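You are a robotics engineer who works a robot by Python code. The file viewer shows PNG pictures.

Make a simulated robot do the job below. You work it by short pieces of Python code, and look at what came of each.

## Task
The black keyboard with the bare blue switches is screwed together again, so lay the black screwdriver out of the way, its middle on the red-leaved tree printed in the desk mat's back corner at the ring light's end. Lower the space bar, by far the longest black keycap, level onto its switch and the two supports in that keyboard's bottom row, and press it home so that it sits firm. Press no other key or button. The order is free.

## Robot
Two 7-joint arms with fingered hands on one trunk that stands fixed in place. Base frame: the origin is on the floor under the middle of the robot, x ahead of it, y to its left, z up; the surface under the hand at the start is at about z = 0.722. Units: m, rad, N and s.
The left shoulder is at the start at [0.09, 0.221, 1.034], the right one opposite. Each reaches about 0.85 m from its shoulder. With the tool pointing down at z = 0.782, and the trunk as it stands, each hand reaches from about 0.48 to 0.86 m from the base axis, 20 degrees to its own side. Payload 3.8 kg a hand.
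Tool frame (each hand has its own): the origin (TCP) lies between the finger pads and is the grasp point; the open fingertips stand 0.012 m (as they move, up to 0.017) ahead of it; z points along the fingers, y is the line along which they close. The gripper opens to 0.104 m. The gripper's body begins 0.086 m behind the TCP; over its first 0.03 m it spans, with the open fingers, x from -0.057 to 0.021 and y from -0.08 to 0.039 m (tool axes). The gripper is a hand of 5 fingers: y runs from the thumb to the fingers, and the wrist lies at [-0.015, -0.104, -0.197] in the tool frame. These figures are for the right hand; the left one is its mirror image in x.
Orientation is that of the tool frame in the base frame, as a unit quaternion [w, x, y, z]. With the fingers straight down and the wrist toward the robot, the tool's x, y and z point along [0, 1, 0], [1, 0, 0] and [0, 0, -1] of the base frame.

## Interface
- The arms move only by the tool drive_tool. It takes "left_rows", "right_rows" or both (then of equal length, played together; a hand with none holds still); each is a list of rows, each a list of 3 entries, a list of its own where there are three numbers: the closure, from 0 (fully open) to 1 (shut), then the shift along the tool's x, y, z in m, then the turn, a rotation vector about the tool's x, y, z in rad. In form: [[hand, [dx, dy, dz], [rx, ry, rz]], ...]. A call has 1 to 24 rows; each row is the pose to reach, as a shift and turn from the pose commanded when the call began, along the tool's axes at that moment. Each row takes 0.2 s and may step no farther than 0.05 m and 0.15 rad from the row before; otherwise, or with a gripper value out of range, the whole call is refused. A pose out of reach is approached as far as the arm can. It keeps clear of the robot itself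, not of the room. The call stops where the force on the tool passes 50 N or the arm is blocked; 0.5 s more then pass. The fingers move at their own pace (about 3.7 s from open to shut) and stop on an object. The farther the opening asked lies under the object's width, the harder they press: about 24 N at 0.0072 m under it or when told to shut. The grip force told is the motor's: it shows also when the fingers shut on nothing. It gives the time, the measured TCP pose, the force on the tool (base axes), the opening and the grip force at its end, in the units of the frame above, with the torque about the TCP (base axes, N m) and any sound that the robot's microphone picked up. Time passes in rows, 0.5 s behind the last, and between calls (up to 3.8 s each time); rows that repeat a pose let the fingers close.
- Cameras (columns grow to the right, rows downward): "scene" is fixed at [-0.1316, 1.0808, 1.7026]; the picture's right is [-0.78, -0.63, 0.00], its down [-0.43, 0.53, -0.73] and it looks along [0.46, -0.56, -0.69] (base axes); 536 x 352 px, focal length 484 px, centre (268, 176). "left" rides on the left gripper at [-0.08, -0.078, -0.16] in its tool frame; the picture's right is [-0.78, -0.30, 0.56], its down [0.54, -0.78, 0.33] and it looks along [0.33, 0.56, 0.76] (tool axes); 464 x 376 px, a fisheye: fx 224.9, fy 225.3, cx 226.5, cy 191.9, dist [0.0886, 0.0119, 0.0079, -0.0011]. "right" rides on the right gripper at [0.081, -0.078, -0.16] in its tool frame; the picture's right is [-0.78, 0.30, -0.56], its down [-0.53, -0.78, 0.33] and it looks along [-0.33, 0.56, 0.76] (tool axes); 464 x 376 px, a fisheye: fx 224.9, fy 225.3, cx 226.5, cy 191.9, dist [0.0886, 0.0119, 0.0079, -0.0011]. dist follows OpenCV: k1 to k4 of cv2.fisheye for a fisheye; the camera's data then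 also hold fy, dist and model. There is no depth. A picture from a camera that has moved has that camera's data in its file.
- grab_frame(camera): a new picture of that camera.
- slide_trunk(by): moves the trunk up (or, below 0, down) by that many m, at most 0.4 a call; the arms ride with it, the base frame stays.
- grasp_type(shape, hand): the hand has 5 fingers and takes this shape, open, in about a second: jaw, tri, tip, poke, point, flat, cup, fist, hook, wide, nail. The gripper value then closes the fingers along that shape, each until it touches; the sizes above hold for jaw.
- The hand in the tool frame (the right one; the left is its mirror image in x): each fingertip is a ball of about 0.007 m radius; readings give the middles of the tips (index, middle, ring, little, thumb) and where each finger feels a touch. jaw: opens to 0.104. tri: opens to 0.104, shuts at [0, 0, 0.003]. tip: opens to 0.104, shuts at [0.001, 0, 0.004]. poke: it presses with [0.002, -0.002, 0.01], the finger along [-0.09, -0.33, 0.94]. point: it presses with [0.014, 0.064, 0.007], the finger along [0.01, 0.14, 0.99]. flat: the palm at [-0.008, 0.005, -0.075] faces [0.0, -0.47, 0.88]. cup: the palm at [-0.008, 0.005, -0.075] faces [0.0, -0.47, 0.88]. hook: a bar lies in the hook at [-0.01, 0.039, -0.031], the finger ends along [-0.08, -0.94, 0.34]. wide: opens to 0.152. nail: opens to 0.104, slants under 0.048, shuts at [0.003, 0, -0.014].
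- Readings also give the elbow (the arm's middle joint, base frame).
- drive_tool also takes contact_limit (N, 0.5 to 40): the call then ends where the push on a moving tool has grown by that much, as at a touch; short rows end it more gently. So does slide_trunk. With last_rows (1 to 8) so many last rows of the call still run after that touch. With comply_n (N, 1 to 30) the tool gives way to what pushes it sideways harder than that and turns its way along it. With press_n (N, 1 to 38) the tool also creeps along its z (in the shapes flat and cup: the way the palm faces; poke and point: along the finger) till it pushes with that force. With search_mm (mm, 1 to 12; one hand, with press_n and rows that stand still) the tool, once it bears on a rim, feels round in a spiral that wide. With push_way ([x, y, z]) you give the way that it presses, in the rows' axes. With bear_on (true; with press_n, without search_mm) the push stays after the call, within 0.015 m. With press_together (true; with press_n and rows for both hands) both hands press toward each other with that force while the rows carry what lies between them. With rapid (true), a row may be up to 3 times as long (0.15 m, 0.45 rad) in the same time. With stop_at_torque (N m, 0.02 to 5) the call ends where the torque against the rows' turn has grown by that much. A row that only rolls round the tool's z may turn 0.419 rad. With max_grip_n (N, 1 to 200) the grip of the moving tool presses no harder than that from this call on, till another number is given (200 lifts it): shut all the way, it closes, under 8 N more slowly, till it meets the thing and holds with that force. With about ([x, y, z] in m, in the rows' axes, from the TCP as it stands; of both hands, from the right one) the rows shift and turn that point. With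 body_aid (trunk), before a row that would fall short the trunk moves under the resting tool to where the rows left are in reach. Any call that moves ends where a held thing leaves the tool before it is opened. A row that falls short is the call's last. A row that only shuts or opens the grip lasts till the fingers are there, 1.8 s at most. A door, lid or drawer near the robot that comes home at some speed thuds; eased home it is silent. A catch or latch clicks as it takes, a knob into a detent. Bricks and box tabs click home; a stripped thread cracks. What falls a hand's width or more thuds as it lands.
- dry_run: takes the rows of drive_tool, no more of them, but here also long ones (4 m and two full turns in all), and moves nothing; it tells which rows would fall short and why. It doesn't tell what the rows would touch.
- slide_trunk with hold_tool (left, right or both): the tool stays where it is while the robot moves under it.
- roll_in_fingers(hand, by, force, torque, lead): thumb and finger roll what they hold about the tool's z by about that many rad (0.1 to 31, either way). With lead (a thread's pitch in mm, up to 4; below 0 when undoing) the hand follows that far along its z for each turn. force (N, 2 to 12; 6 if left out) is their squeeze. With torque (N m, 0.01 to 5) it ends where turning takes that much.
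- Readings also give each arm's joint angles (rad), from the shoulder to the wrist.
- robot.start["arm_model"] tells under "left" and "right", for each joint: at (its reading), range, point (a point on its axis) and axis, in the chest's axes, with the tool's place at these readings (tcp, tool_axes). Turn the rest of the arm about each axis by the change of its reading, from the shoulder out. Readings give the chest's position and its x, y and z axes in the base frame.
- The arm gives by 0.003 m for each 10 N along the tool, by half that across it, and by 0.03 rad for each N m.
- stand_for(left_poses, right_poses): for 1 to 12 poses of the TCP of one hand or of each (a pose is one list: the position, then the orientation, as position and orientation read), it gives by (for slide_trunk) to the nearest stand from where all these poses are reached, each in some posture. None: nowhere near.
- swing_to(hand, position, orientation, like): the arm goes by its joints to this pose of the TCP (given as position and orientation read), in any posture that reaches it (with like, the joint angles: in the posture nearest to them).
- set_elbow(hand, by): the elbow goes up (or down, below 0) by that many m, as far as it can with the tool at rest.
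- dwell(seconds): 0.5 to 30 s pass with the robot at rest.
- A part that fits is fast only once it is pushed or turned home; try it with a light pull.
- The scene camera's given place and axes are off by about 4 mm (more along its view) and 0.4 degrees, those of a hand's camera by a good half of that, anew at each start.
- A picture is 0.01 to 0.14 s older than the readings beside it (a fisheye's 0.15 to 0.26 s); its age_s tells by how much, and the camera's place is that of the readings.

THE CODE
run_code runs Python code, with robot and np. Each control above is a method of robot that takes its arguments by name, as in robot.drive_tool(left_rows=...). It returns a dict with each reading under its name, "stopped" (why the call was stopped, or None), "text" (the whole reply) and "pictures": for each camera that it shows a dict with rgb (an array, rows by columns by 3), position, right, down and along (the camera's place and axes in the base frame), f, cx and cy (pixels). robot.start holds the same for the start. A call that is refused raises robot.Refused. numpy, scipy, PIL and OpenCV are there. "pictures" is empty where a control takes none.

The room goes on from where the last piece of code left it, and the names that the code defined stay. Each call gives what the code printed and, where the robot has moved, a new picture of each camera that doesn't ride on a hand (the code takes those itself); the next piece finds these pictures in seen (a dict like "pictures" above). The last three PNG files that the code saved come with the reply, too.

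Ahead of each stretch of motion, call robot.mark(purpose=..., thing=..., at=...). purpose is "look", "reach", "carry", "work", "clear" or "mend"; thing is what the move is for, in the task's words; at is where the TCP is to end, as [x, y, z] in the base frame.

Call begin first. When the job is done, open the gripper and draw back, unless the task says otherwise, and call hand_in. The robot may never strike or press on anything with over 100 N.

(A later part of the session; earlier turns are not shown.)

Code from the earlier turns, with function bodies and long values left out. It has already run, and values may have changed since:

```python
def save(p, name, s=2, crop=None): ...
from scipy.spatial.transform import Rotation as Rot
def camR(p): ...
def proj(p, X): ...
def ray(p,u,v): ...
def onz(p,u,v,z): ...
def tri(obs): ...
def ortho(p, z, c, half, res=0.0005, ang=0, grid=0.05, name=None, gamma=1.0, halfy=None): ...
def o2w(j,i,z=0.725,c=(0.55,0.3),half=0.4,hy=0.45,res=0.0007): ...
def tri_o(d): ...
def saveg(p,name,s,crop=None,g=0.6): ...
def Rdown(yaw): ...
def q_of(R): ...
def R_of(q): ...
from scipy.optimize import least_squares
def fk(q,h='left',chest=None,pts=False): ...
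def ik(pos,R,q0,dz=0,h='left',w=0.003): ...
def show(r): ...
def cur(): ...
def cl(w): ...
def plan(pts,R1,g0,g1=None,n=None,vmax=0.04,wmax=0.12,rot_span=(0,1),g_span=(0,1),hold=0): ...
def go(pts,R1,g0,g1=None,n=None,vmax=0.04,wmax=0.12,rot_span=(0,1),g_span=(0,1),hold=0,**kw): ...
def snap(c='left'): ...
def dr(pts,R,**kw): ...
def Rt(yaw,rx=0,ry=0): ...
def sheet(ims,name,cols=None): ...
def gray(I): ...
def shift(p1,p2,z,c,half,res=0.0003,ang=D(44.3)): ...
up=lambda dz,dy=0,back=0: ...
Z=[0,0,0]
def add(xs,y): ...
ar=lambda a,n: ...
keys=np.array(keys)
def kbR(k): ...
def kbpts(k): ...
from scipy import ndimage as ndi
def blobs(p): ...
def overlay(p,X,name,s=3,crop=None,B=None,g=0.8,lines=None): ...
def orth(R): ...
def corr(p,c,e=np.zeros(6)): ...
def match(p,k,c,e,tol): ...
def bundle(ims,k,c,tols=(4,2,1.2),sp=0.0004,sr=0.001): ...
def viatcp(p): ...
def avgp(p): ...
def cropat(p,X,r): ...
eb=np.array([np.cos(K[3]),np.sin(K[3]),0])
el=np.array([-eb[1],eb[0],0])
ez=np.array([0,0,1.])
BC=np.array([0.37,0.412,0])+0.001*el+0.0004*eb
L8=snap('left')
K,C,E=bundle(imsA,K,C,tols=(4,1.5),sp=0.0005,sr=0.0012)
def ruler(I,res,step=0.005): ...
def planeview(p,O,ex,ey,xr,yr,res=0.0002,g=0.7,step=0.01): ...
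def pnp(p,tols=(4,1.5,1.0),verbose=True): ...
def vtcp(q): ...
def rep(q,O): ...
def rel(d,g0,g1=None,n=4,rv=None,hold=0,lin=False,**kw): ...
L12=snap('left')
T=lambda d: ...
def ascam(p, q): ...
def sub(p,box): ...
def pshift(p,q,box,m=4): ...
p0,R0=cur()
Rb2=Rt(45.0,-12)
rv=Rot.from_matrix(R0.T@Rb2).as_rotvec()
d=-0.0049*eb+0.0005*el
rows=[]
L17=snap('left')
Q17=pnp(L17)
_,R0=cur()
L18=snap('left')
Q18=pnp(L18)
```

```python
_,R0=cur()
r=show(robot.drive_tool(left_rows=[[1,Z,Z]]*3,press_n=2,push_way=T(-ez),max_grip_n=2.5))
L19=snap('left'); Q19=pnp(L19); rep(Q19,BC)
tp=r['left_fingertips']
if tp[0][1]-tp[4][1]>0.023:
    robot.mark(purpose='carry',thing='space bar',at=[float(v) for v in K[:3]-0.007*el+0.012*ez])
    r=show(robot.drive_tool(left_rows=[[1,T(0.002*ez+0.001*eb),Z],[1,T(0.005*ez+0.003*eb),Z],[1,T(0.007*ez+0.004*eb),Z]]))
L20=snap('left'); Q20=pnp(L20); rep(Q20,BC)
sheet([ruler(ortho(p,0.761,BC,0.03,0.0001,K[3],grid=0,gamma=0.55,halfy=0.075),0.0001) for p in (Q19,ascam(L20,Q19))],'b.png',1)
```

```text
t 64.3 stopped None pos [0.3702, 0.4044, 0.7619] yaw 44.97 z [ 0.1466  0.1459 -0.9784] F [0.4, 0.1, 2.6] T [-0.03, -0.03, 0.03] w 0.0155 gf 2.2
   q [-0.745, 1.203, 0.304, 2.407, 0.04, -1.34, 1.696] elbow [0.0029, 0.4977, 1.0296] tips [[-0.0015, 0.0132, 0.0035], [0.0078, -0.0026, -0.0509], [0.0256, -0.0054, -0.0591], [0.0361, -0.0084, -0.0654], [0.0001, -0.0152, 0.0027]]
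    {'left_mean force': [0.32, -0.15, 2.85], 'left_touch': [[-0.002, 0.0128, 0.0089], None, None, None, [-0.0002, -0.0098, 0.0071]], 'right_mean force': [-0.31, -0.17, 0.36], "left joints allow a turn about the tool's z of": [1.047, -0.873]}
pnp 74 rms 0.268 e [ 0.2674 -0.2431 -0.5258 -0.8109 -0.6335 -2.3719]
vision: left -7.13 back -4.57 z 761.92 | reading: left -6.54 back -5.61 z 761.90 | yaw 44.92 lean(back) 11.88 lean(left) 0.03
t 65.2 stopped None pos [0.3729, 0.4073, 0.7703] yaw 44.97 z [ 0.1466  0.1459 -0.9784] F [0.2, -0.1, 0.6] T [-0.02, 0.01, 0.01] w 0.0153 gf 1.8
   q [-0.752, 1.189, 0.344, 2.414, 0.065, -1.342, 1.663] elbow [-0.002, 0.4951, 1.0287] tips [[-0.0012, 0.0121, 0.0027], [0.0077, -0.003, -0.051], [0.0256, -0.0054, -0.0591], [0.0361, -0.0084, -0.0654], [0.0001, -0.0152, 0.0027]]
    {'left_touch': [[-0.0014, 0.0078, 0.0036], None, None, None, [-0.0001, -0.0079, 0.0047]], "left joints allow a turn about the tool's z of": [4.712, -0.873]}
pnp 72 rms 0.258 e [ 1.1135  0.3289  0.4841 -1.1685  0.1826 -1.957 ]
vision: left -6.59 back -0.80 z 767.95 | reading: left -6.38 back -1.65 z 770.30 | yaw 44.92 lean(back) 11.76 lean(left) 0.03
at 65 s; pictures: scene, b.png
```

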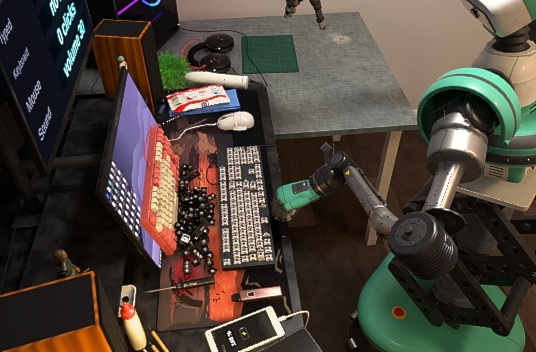

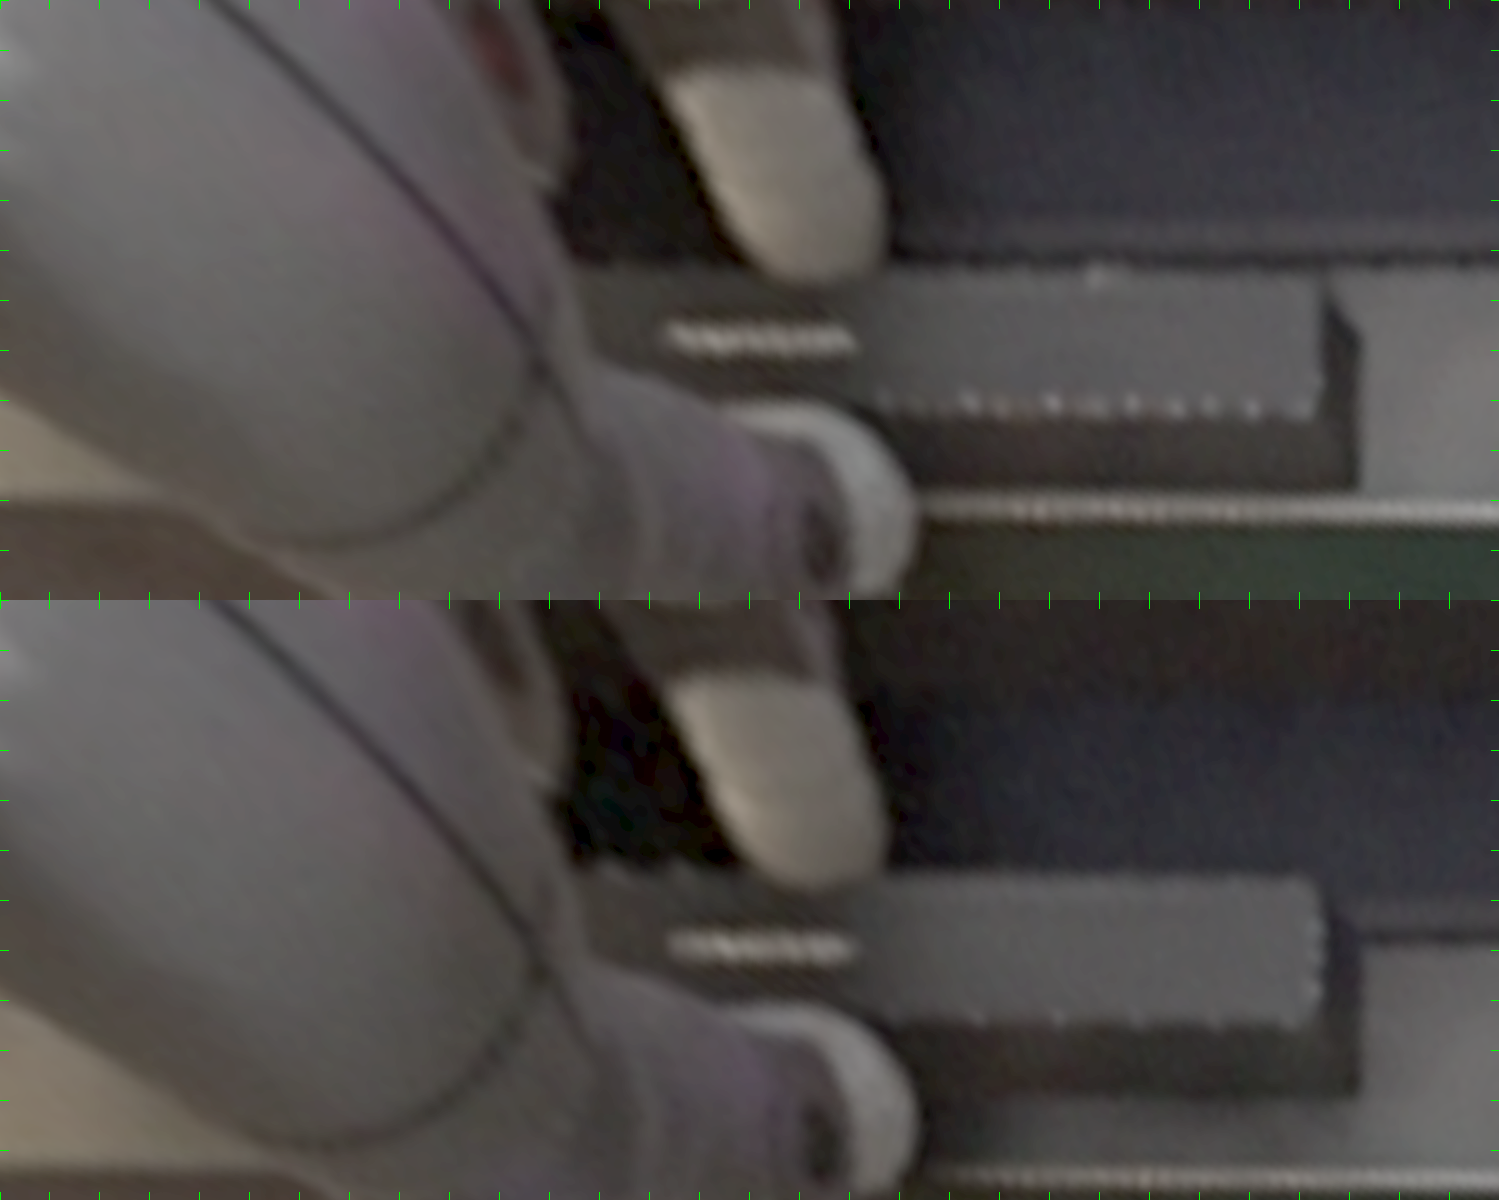

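```python
L21=snap('left'); Q21=pnp(L21); rep(Q21,BC)
def prof(p,q,x0=1000,x1=1280):
    A=gray(ortho(ascam(p,q),0.761,BC,0.03,0.0001,K[3],grid=0,halfy=0.075)); return A[:,x0:x1].mean(1)
def lab(p):
    A=gray(ortho(ascam(p,Q19),0.761,BC,0.03,0.0001,K[3],grid=0,halfy=0.075))[310:385,640:890]; w=np.clip(A-np.percentile(A,60),0,None)**2; c=ndi.center_of_mass(w); return np.round([c[1]+640,c[0]+310],1)
print([lab(p) for p in (L18,L19,L20,L21)])
sheet([ruler(ortho(ascam(p,Q19),0.761,BC,0.03,0.0001,K[3],grid=0,gamma=0.55,halfy=0.075),0.0001) for p in (L20,L21)],'b.png',1)
```

```text
pnp 71 rms 0.246 e [ 1.0433  0.2067  0.4703 -1.6621  0.4546 -1.6566]
vision: left -6.59 back -0.80 z 768.00 | reading: left -6.38 back -1.65 z 770.30 | yaw 44.92 lean(back) 11.72 lean(left) 0.04
[array([757.5, 340.5]), array([755.1, 339.2]), array([761.8, 346.8]), array([762.4, 346.8])]
at 65 s; pictures: b.png
```

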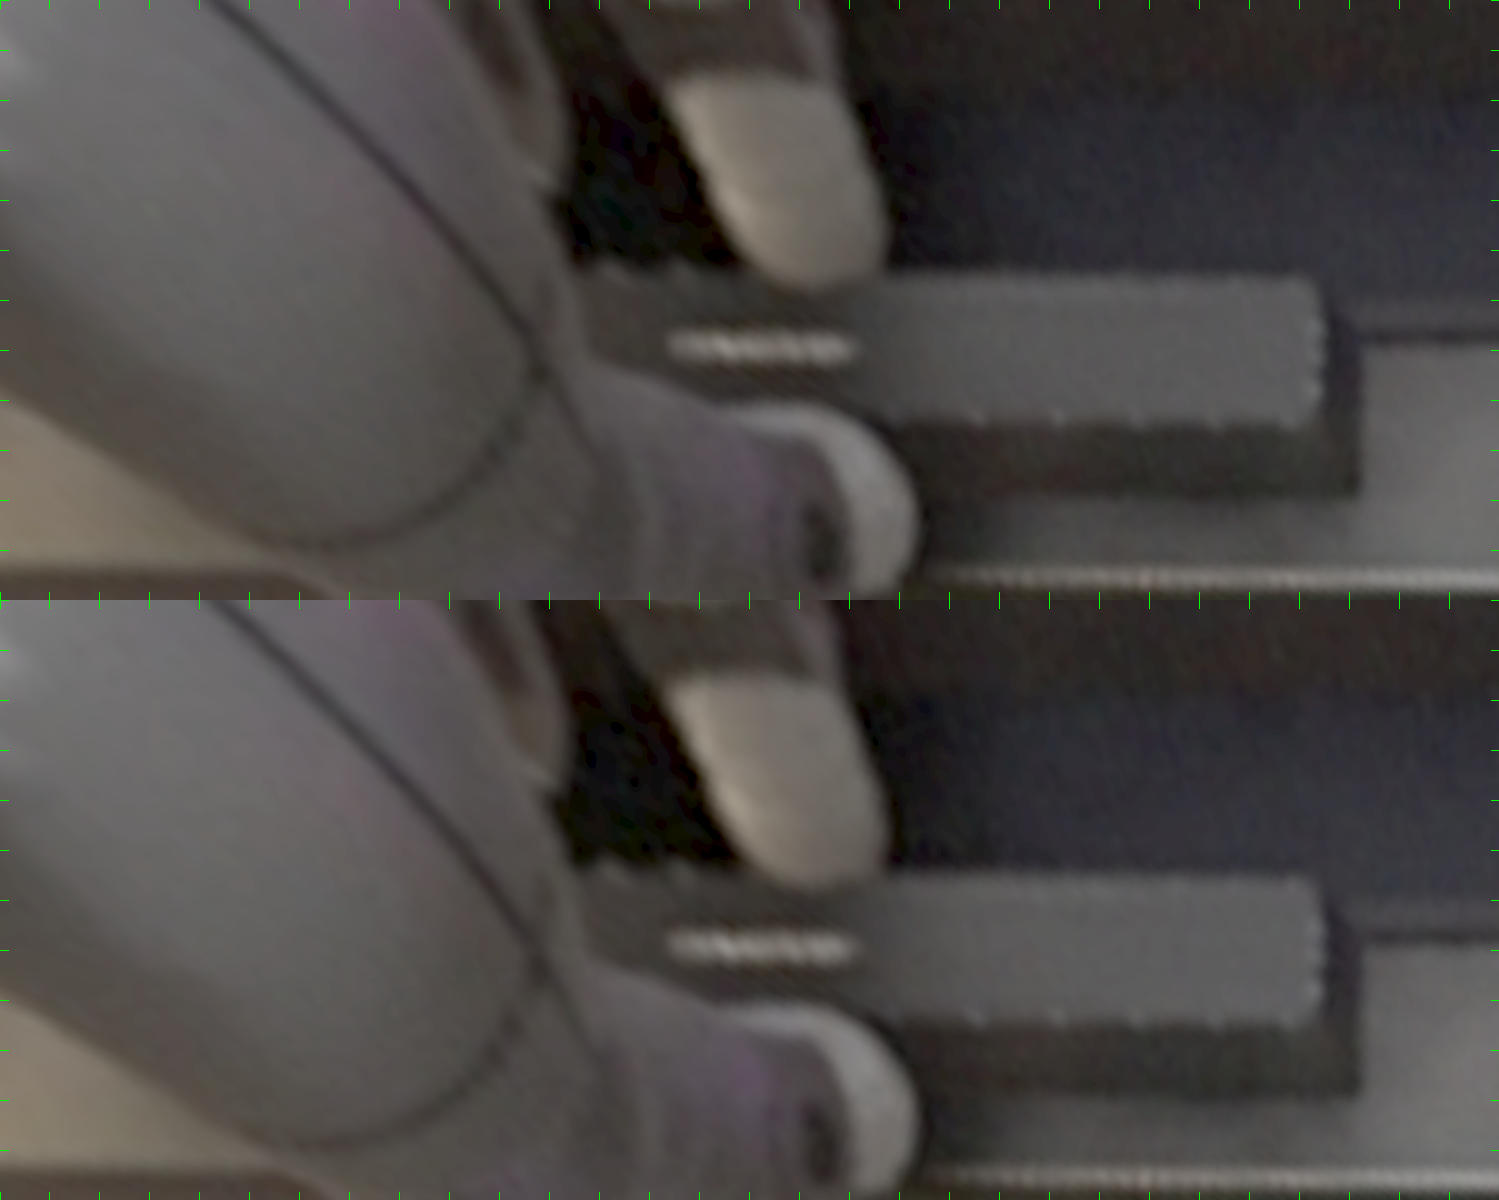

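```python
p0,R0=cur()
robot.mark(purpose='carry',thing='space bar',at=[float(v) for v in K[:3]-0.006*el+0.011*ez])
r=go([p0+0.004*eb+0.022*ez,p0+0.022*eb+0.002*el+0.034*ez,p0+0.0482*eb+0.0047*el+0.030*ez],R0,1,n=8)
L22=snap('left'); Q22=pnp(L22); KO=np.r_[K[:2],0]; rep(Q22,KO); print(lab(L22))
sheet([ruler(ortho(ascam(p,Q19),0.761,BC,0.03,0.0001,K[3],grid=0,gamma=0.55,halfy=0.075),0.0001) for p in (L19,L22)],'b.png',1)
overlay(Q22,kbpts(K),'a.png',8,(170,160,350,310),g=0.7)
```

```text
t 67.2 stopped None pos [0.405, 0.4453, 0.7989] yaw 44.82 z [ 0.1502  0.1486 -0.9774] F [0.2, -0.6, -0.4] T [0.0, 0.04, 0.01] w 0.0153 gf 2.9
   q [-0.726, 1.183, 0.501, 2.334, 0.22, -1.29, 1.52] elbow [0.001, 0.4959, 1.0306] tips [[-0.0012, 0.0121, 0.0027], [0.0077, -0.003, -0.051], [0.0256, -0.0054, -0.0591], [0.0361, -0.0084, -0.0654], [0.0001, -0.0152, 0.0027]]
    {'left_touch': [[-0.0004, 0.0077, 0.0041], None, None, None, [-0.0003, -0.0075, 0.0051]], "left joints allow a turn about the tool's z of": [4.363, -0.349]}
pnp 68 rms 0.245 e [ 0.7773  0.4442 -0.0245 -4.5018  2.6773 -0.2917]
vision: left -6.72 back -0.91 z 797.72 | reading: left -6.12 back 0.13 z 798.90 | yaw 44.99 lean(back) 11.92 lean(left) 0.06
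[763.3 347.3]
at 67 s; pictures: scene, b.png, a.png
```

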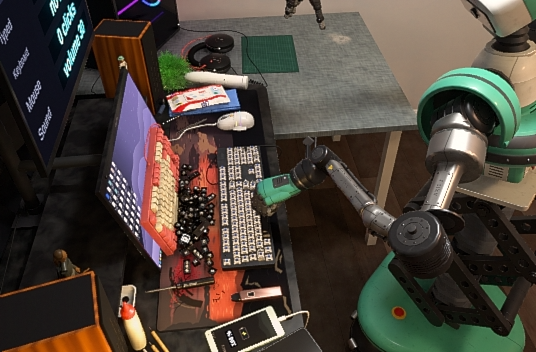

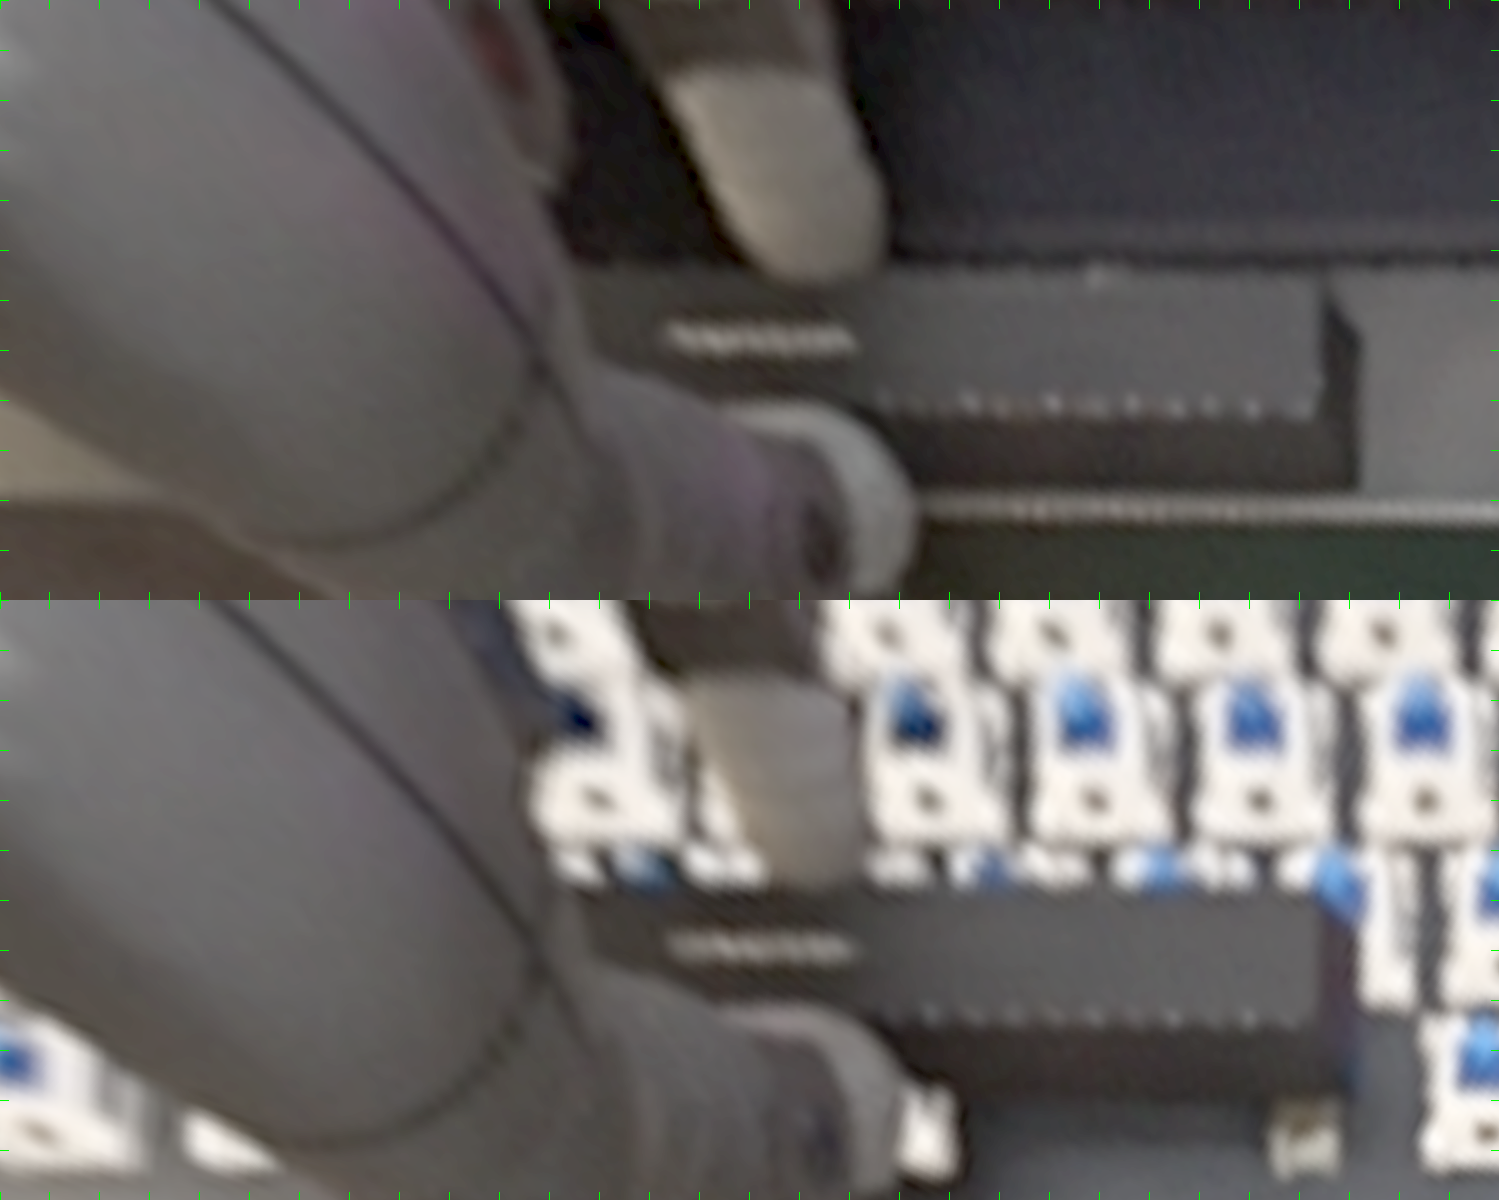

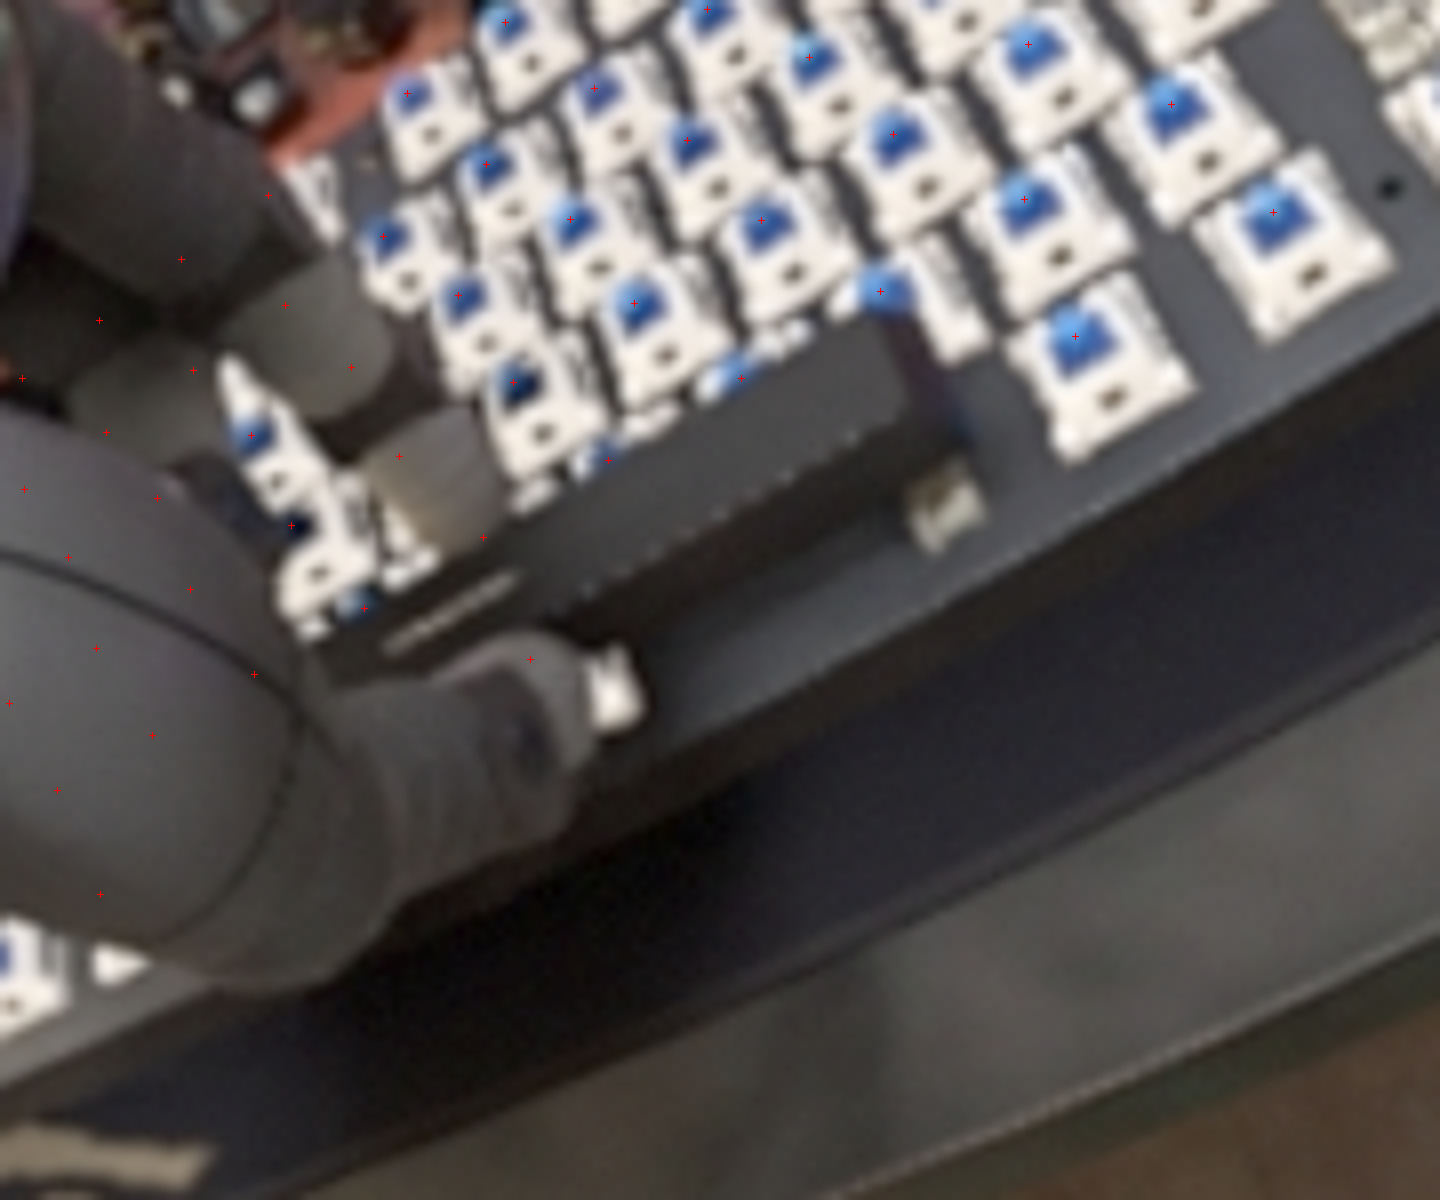

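```python
def pnp2(p,tols=(4,1.5,1.0)):
    pa=avgp(p); e=np.zeros(6); X=kbpts(K)
    for tol in tols:
        m=match(pa,K,C,e,tol); kk=keys[m[:,0].astype(int)]
        ok=~((kk[:,1]<=1)&(kk[:,0]<11))&(kk[:,0]>8.6)&(kk[:,0]<18)
        m=m[ok]
        s=least_squares(lambda e:np.r_[(proj(corr(pa,C,e),X[m[:,0].astype(int)])-m[:,1:]).ravel()/0.25,e[:3]/0.0012,e[3:]/0.0015],e,loss='soft_l1',f_scale=2,x_scale='jac'); e=s.x
    print('pnp',len(m),'rms',round(np.std(s.fun[:-6])*0.25,3),'e',e*1e3)
    return corr(pa,C,e)
def barmeas(q,z,O):
    A=gray(ortho(q,z,O,0.02,0.0001,K[3],grid=0,halfy=0.075))
    S_=A[130:270,630:880]; pr=S_[:,40:200].mean(1); 
    return A
for nm,p in (('L8',L8),('L12',L12),('L17',L17),('L19',L19),('L20',L20)):
    q=pnp2(p); print(nm,end=' '); rep(q,BC)
Q19b=pnp2(L19); Q22=pnp2(L22); rep(Q22,KO)
# bar top centre and right end in camera frame, from the picture on the desk
def o2(j,i,z=0.761): return BC+(750-j)*1e-4*el+(300-i)*1e-4*eb+z*ez
def tocam(q,X): return camR(q)@(X-q['position'])
def fromcam(q,x): return q['position']+camR(q).T@x
def reon(X,z=0.761): return onz(Q19b,*proj(Q19,X)[0],z)
slip=-0.0003*eb-0.0006*ez
bar_c=tocam(Q19b,reon(o2(761,339.5))+slip); bar_e=tocam(Q19b,reon(o2(1322,341.8))+slip)
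def barrep(q):
    c=fromcam(q,bar_c)-KO; e=fromcam(q,bar_e)-KO
    print('bar centre left %.2f back %.2f top z %.2f | end back %.2f z %.2f'%(c@el*1e3,c@eb*1e3,c[2]*1e3,e@eb*1e3,e[2]*1e3)); return c,e
c_,e_=barrep(Q22)
sheet([ruler(ortho(Q22,z,KO,0.03,0.0001,K[3],grid=0,gamma=0.55,halfy=0.085),0.0001) for z in (c_[2],c_[2]-0.0095,0.7828)],'b.png',1)
```

```text
pnp 38 rms 0.093 e [ 0.2463 -0.2958  1.0246 -0.7967  0.4093 -1.181 ]
L8 vision: left 27.96 back 65.82 z 827.54 | reading: left 27.25 back 64.54 z 827.90 | yaw 44.87 lean(back) 2.80 lean(left) 0.32
pnp 40 rms 0.217 e [ 0.3902 -0.7853  1.4865 -0.0882 -1.7439 -1.2936]
L12 vision: left -8.31 back 1.04 z 765.12 | reading: left -8.43 back -1.57 z 766.40 | yaw 44.87 lean(back) 3.43 lean(left) -0.30
pnp 39 rms 0.287 e [ 0.6247 -0.9954  0.1193  0.8271 -0.4745 -2.1003]
L17 vision: left -6.87 back -4.86 z 762.51 | reading: left -5.97 back -6.46 z 762.30 | yaw 44.93 lean(back) 11.84 lean(left) 0.02
pnp 40 rms 0.27 e [ 0.448  -0.0281 -0.1469  0.5842 -0.6128 -3.2503]
L19 vision: left -7.18 back -4.27 z 761.54 | reading: left -6.54 back -5.61 z 761.90 | yaw 44.91 lean(back) 11.96 lean(left) -0.02
pnp 39 rms 0.255 e [ 1.3921  0.6316  0.6236  0.2229 -0.6419 -2.8668]
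L20 vision: left -6.62 back -0.71 z 767.72 | reading: left -6.38 back -1.65 z 770.30 | yaw 44.93 lean(back) 11.86 lean(left) 0.02
pnp 40 rms 0.27 e [ 0.448  -0.0281 -0.1469  0.5842 -0.6128 -3.2503]
pnp 40 rms 0.223 e [ 0.9989  0.6839  0.0054 -3.3499  1.813  -1.1833]
vision: left -6.75 back -0.88 z 797.61 | reading: left -6.12 back 0.13 z 798.90 | yaw 45.01 lean(back) 12.01 lean(left) 0.05
bar centre left -0.95 back -0.87 top z 796.47 | end back -0.97 z 796.42
at 67 s; pictures: b.png
```

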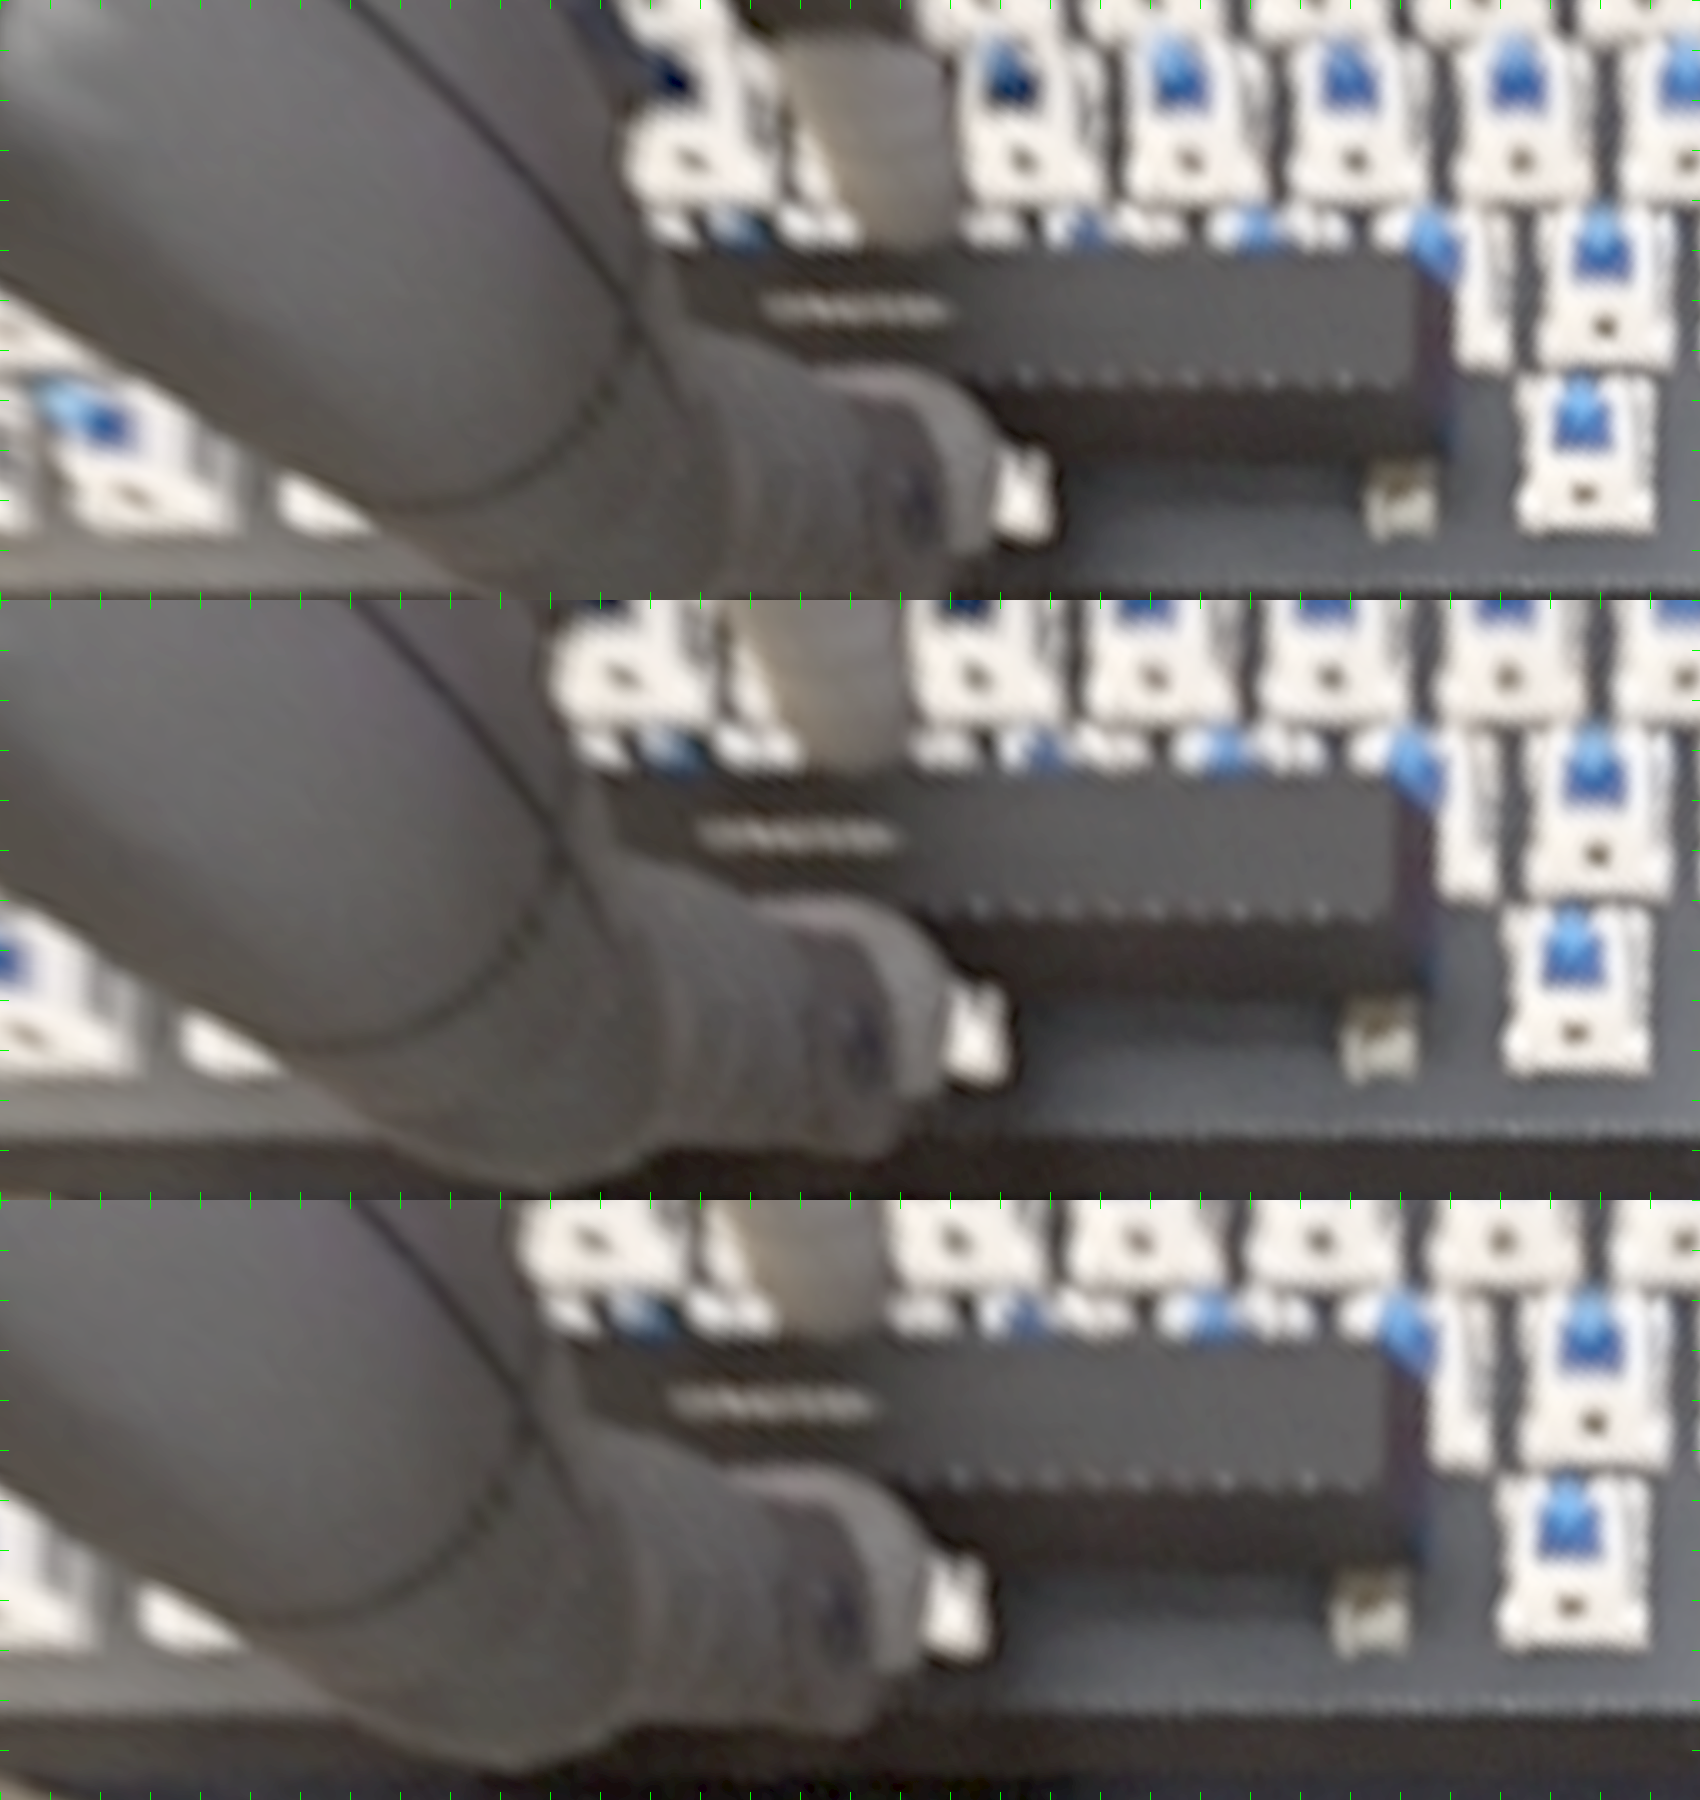

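```python
r=rel(0.00095*el+0.0009*eb-0.003*ez,1,n=3)
L23=snap('left'); Q23=pnp2(L23); rep(Q23,KO); print(lab(L23)); c_,e_=barrep(Q23)
```

```text
t 68.1 stopped None pos [0.4033, 0.4455, 0.7963] yaw 44.83 z [ 0.152   0.1478 -0.9773] F [0.5, -0.6, 0.8] T [-0.04, -0.01, -0.02] w 0.0153 gf 2.5
   q [-0.731, 1.176, 0.497, 2.33, 0.211, -1.281, 1.52] elbow [-0.0002, 0.4962, 1.0292] tips [[-0.0012, 0.0121, 0.0027], [0.0077, -0.003, -0.051], [0.0256, -0.0054, -0.0591], [0.0361, -0.0084, -0.0654], [0.0001, -0.0152, 0.0027]]
    {'left_touch': [[-0.0008, 0.0069, 0.0043], None, None, None, [0.0, -0.0076, 0.0052]], "left joints allow a turn about the tool's z of": [4.363, -0.349]}
pnp 40 rms 0.212 e [ 0.5432 -0.4512  0.1515  1.2615 -0.7212 -2.59  ]
vision: left -5.12 back 0.41 z 795.95 | reading: left -4.78 back -0.94 z 796.30 | yaw 44.98 lean(back) 12.17 lean(left) -0.09
[761.3 347.2]
bar centre left 0.68 back 0.44 top z 794.80 | end back 0.27 z 794.87
at 68 s; pictures: scene
```

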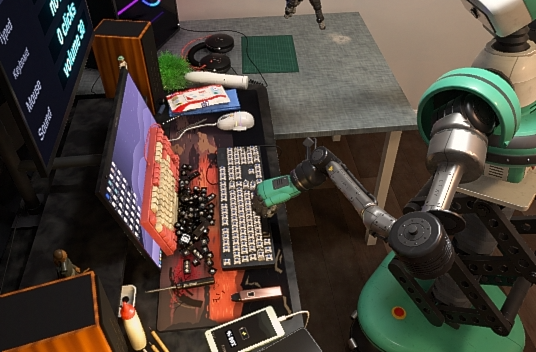

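```python
for i in range(2):
    L24=snap('left'); Q24=pnp2(L24); rep(Q24,KO); print(lab(L24),L24['age_s'],L24['position'],L23['position']); c_,e_=barrep(Q24)
sheet([ruler(ortho(Q24,z,KO,0.03,0.0001,K[3],grid=0,gamma=0.55,halfy=0.085),0.0001) for z in (c_[2],c_[2]-0.0095,0.7828)],'b.png',1)
```

```text
pnp 40 rms 0.212 e [ 0.5262 -0.4651  0.1502  1.2267 -0.6736 -2.5216]
vision: left -5.12 back 0.41 z 795.96 | reading: left -4.78 back -0.94 z 796.30 | yaw 44.97 lean(back) 12.16 lean(left) -0.09
[762.1 347.2] 0.179 [0.3823 0.3128 0.9354] [0.3823 0.3128 0.9354]
bar centre left 0.68 back 0.44 top z 794.81 | end back 0.28 z 794.88
pnp 40 rms 0.215 e [ 0.5395 -0.4712  0.1516  1.2339 -0.731  -2.4721]
vision: left -5.12 back 0.42 z 795.96 | reading: left -4.78 back -0.94 z 796.30 | yaw 44.97 lean(back) 12.17 lean(left) -0.08
[762.8 347.1] 0.179 [0.3823 0.3128 0.9354] [0.3823 0.3128 0.9354]
bar centre left 0.68 back 0.45 top z 794.81 | end back 0.28 z 794.88
at 68 s; pictures: b.png
```

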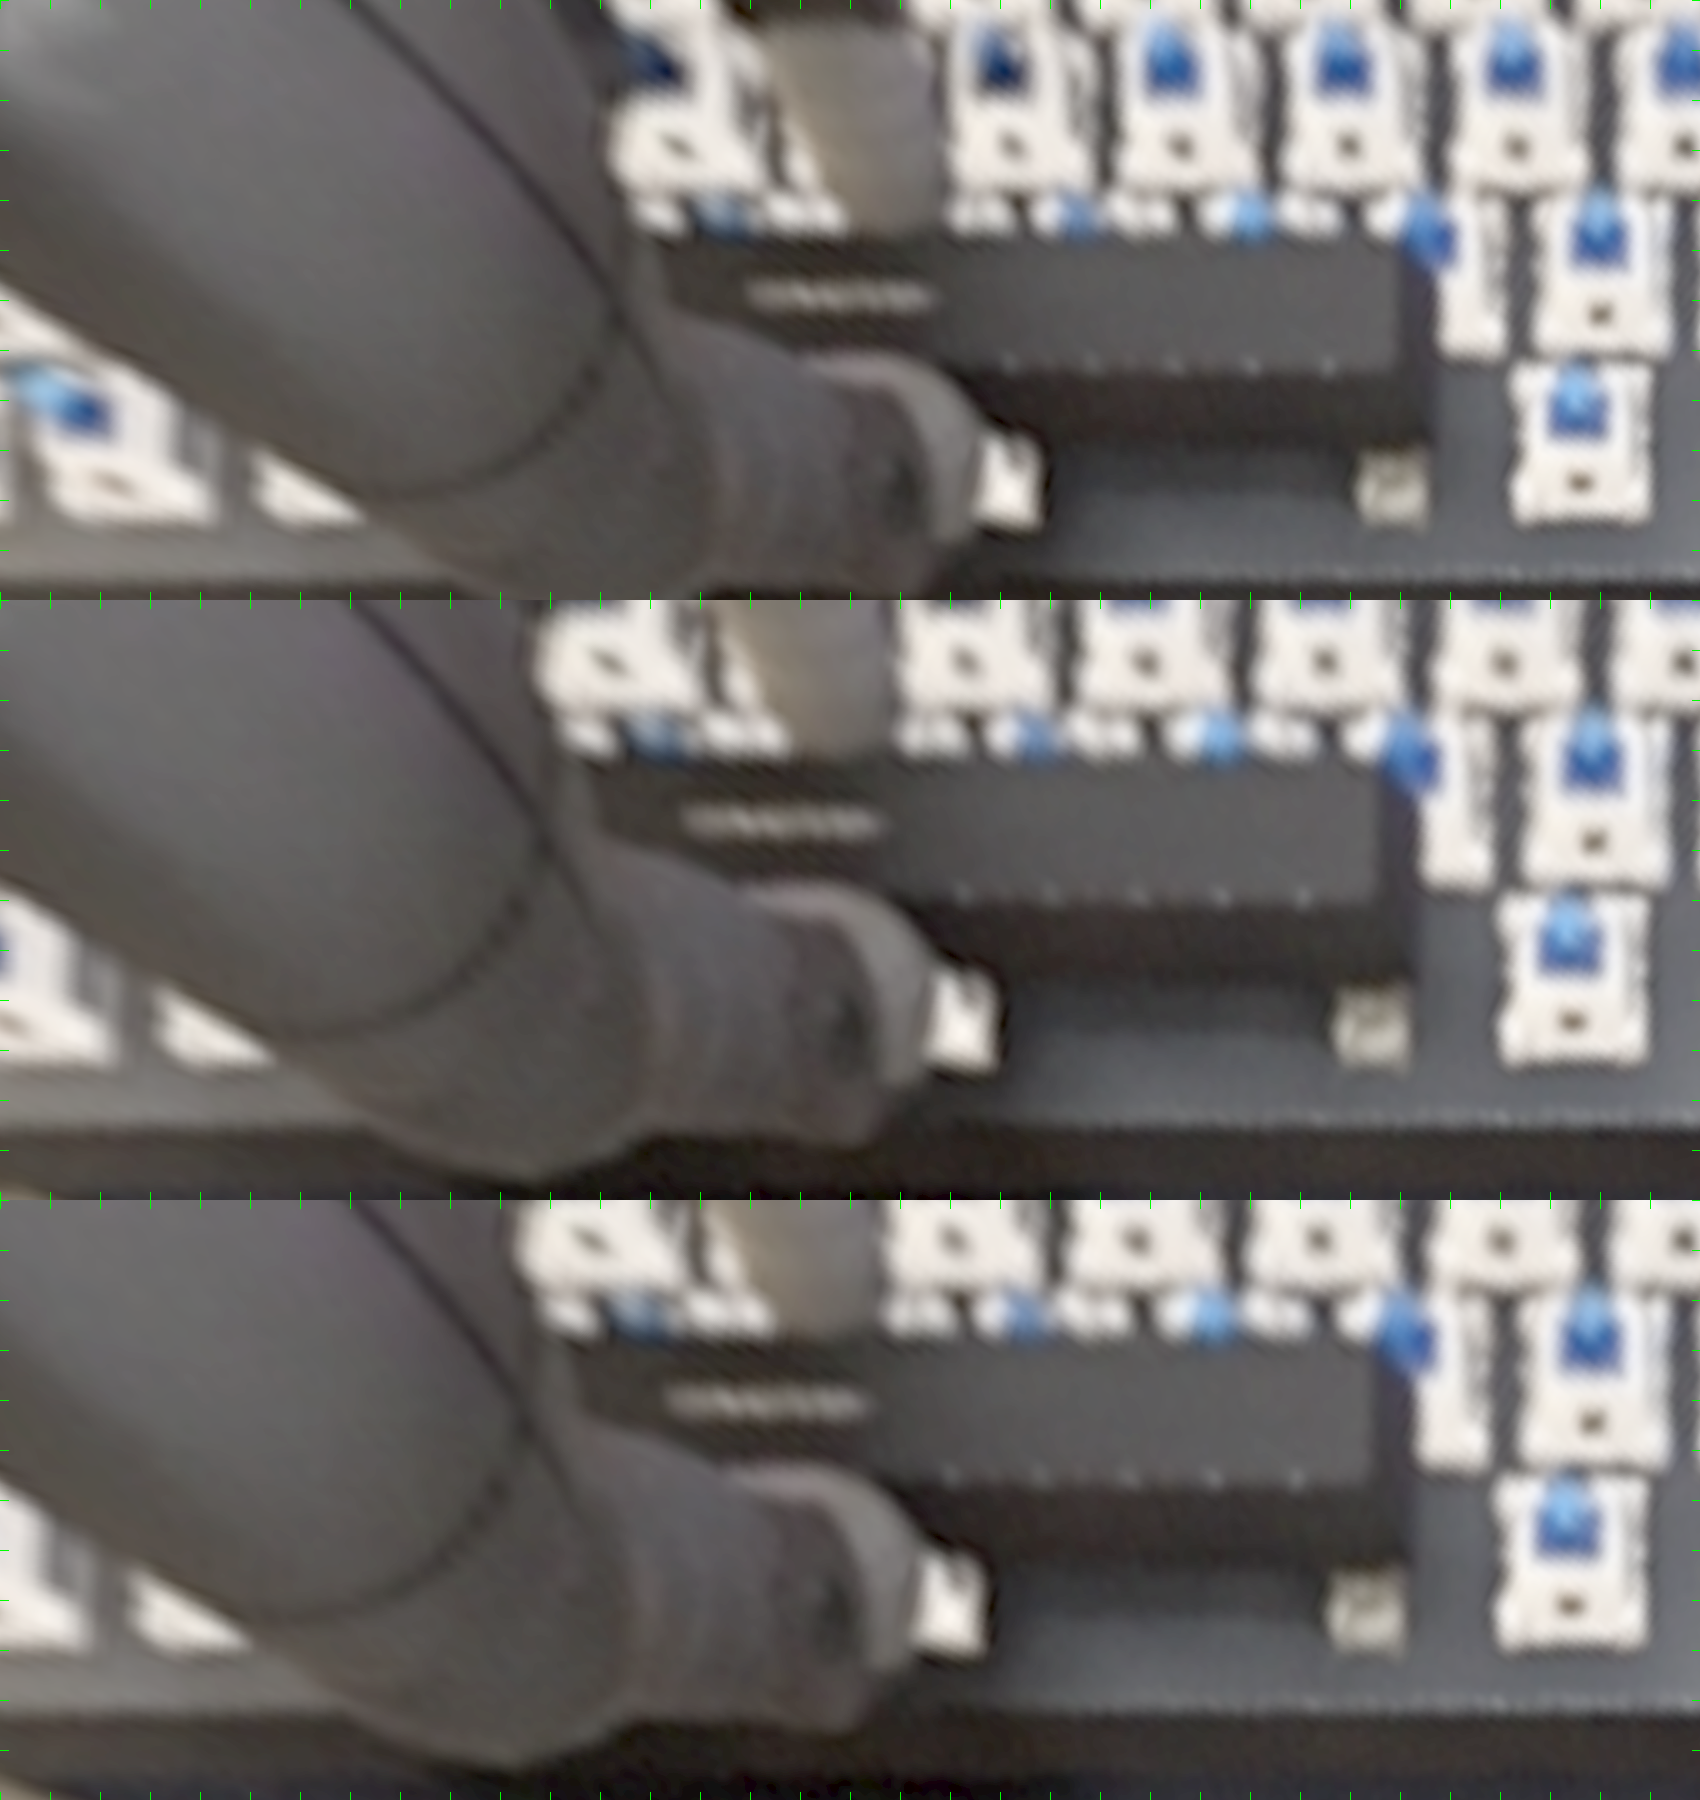

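```python
def meas(tag=''):
    p=snap('left'); q=pnp2(p); rep(q,KO); print('label',lab(p)); c,e=barrep(q); return p,q,c
r=rel(-0.0006*el-0.0003*eb-0.0035*ez,1,n=3,hold=2,contact_limit=2)
L25,Q25,c_=meas()
```

```text
t 69.3 stopped None pos [0.4037, 0.4465, 0.7936] yaw 44.82 z [ 0.1502  0.1486 -0.9774] F [-0.4, -0.4, 0.2] T [-0.01, -0.03, 0.0] w 0.0152 gf 2.6
   q [-0.726, 1.183, 0.482, 2.323, 0.204, -1.276, 1.531] elbow [0.002, 0.497, 1.0311] tips [[-0.0012, 0.0121, 0.0027], [0.0077, -0.003, -0.051], [0.0256, -0.0054, -0.0591], [0.0361, -0.0084, -0.0654], [0.0001, -0.0152, 0.0027]]
    {'left_mean force': [-0.62, -0.61, 0.27], 'left_touch': [[-0.0009, 0.0079, 0.0041], None, None, None, [-0.0004, -0.0091, 0.0049]], 'right_mean force': [-0.09, -0.26, 0.09], "left joints allow a turn about the tool's z of": [4.363, -1.571]}
pnp 40 rms 0.206 e [ 1.1128  0.0724  0.6683 -0.4974 -0.8991 -2.6142]
vision: left -5.67 back 0.59 z 792.05 | reading: left -4.36 back 0.05 z 793.60 | yaw 44.92 lean(back) 12.23 lean(left) -0.12
label [768.1 350. ]
bar centre left 0.13 back 0.63 top z 790.89 | end back 0.40 z 790.99
at 69 s; pictures: scene
```

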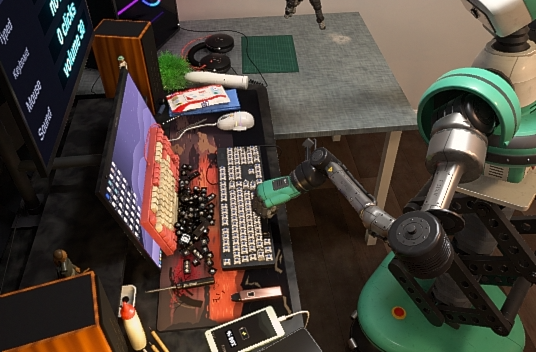

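```python
sheet([ruler(ortho(ascam(p,Q25),c_[2],KO,0.03,0.0001,K[3],grid=0,gamma=0.5,halfy=0.085),0.0001) for p in (L24,L25)],'b.png',1)
```

```text
at 69 s; pictures: b.png
```

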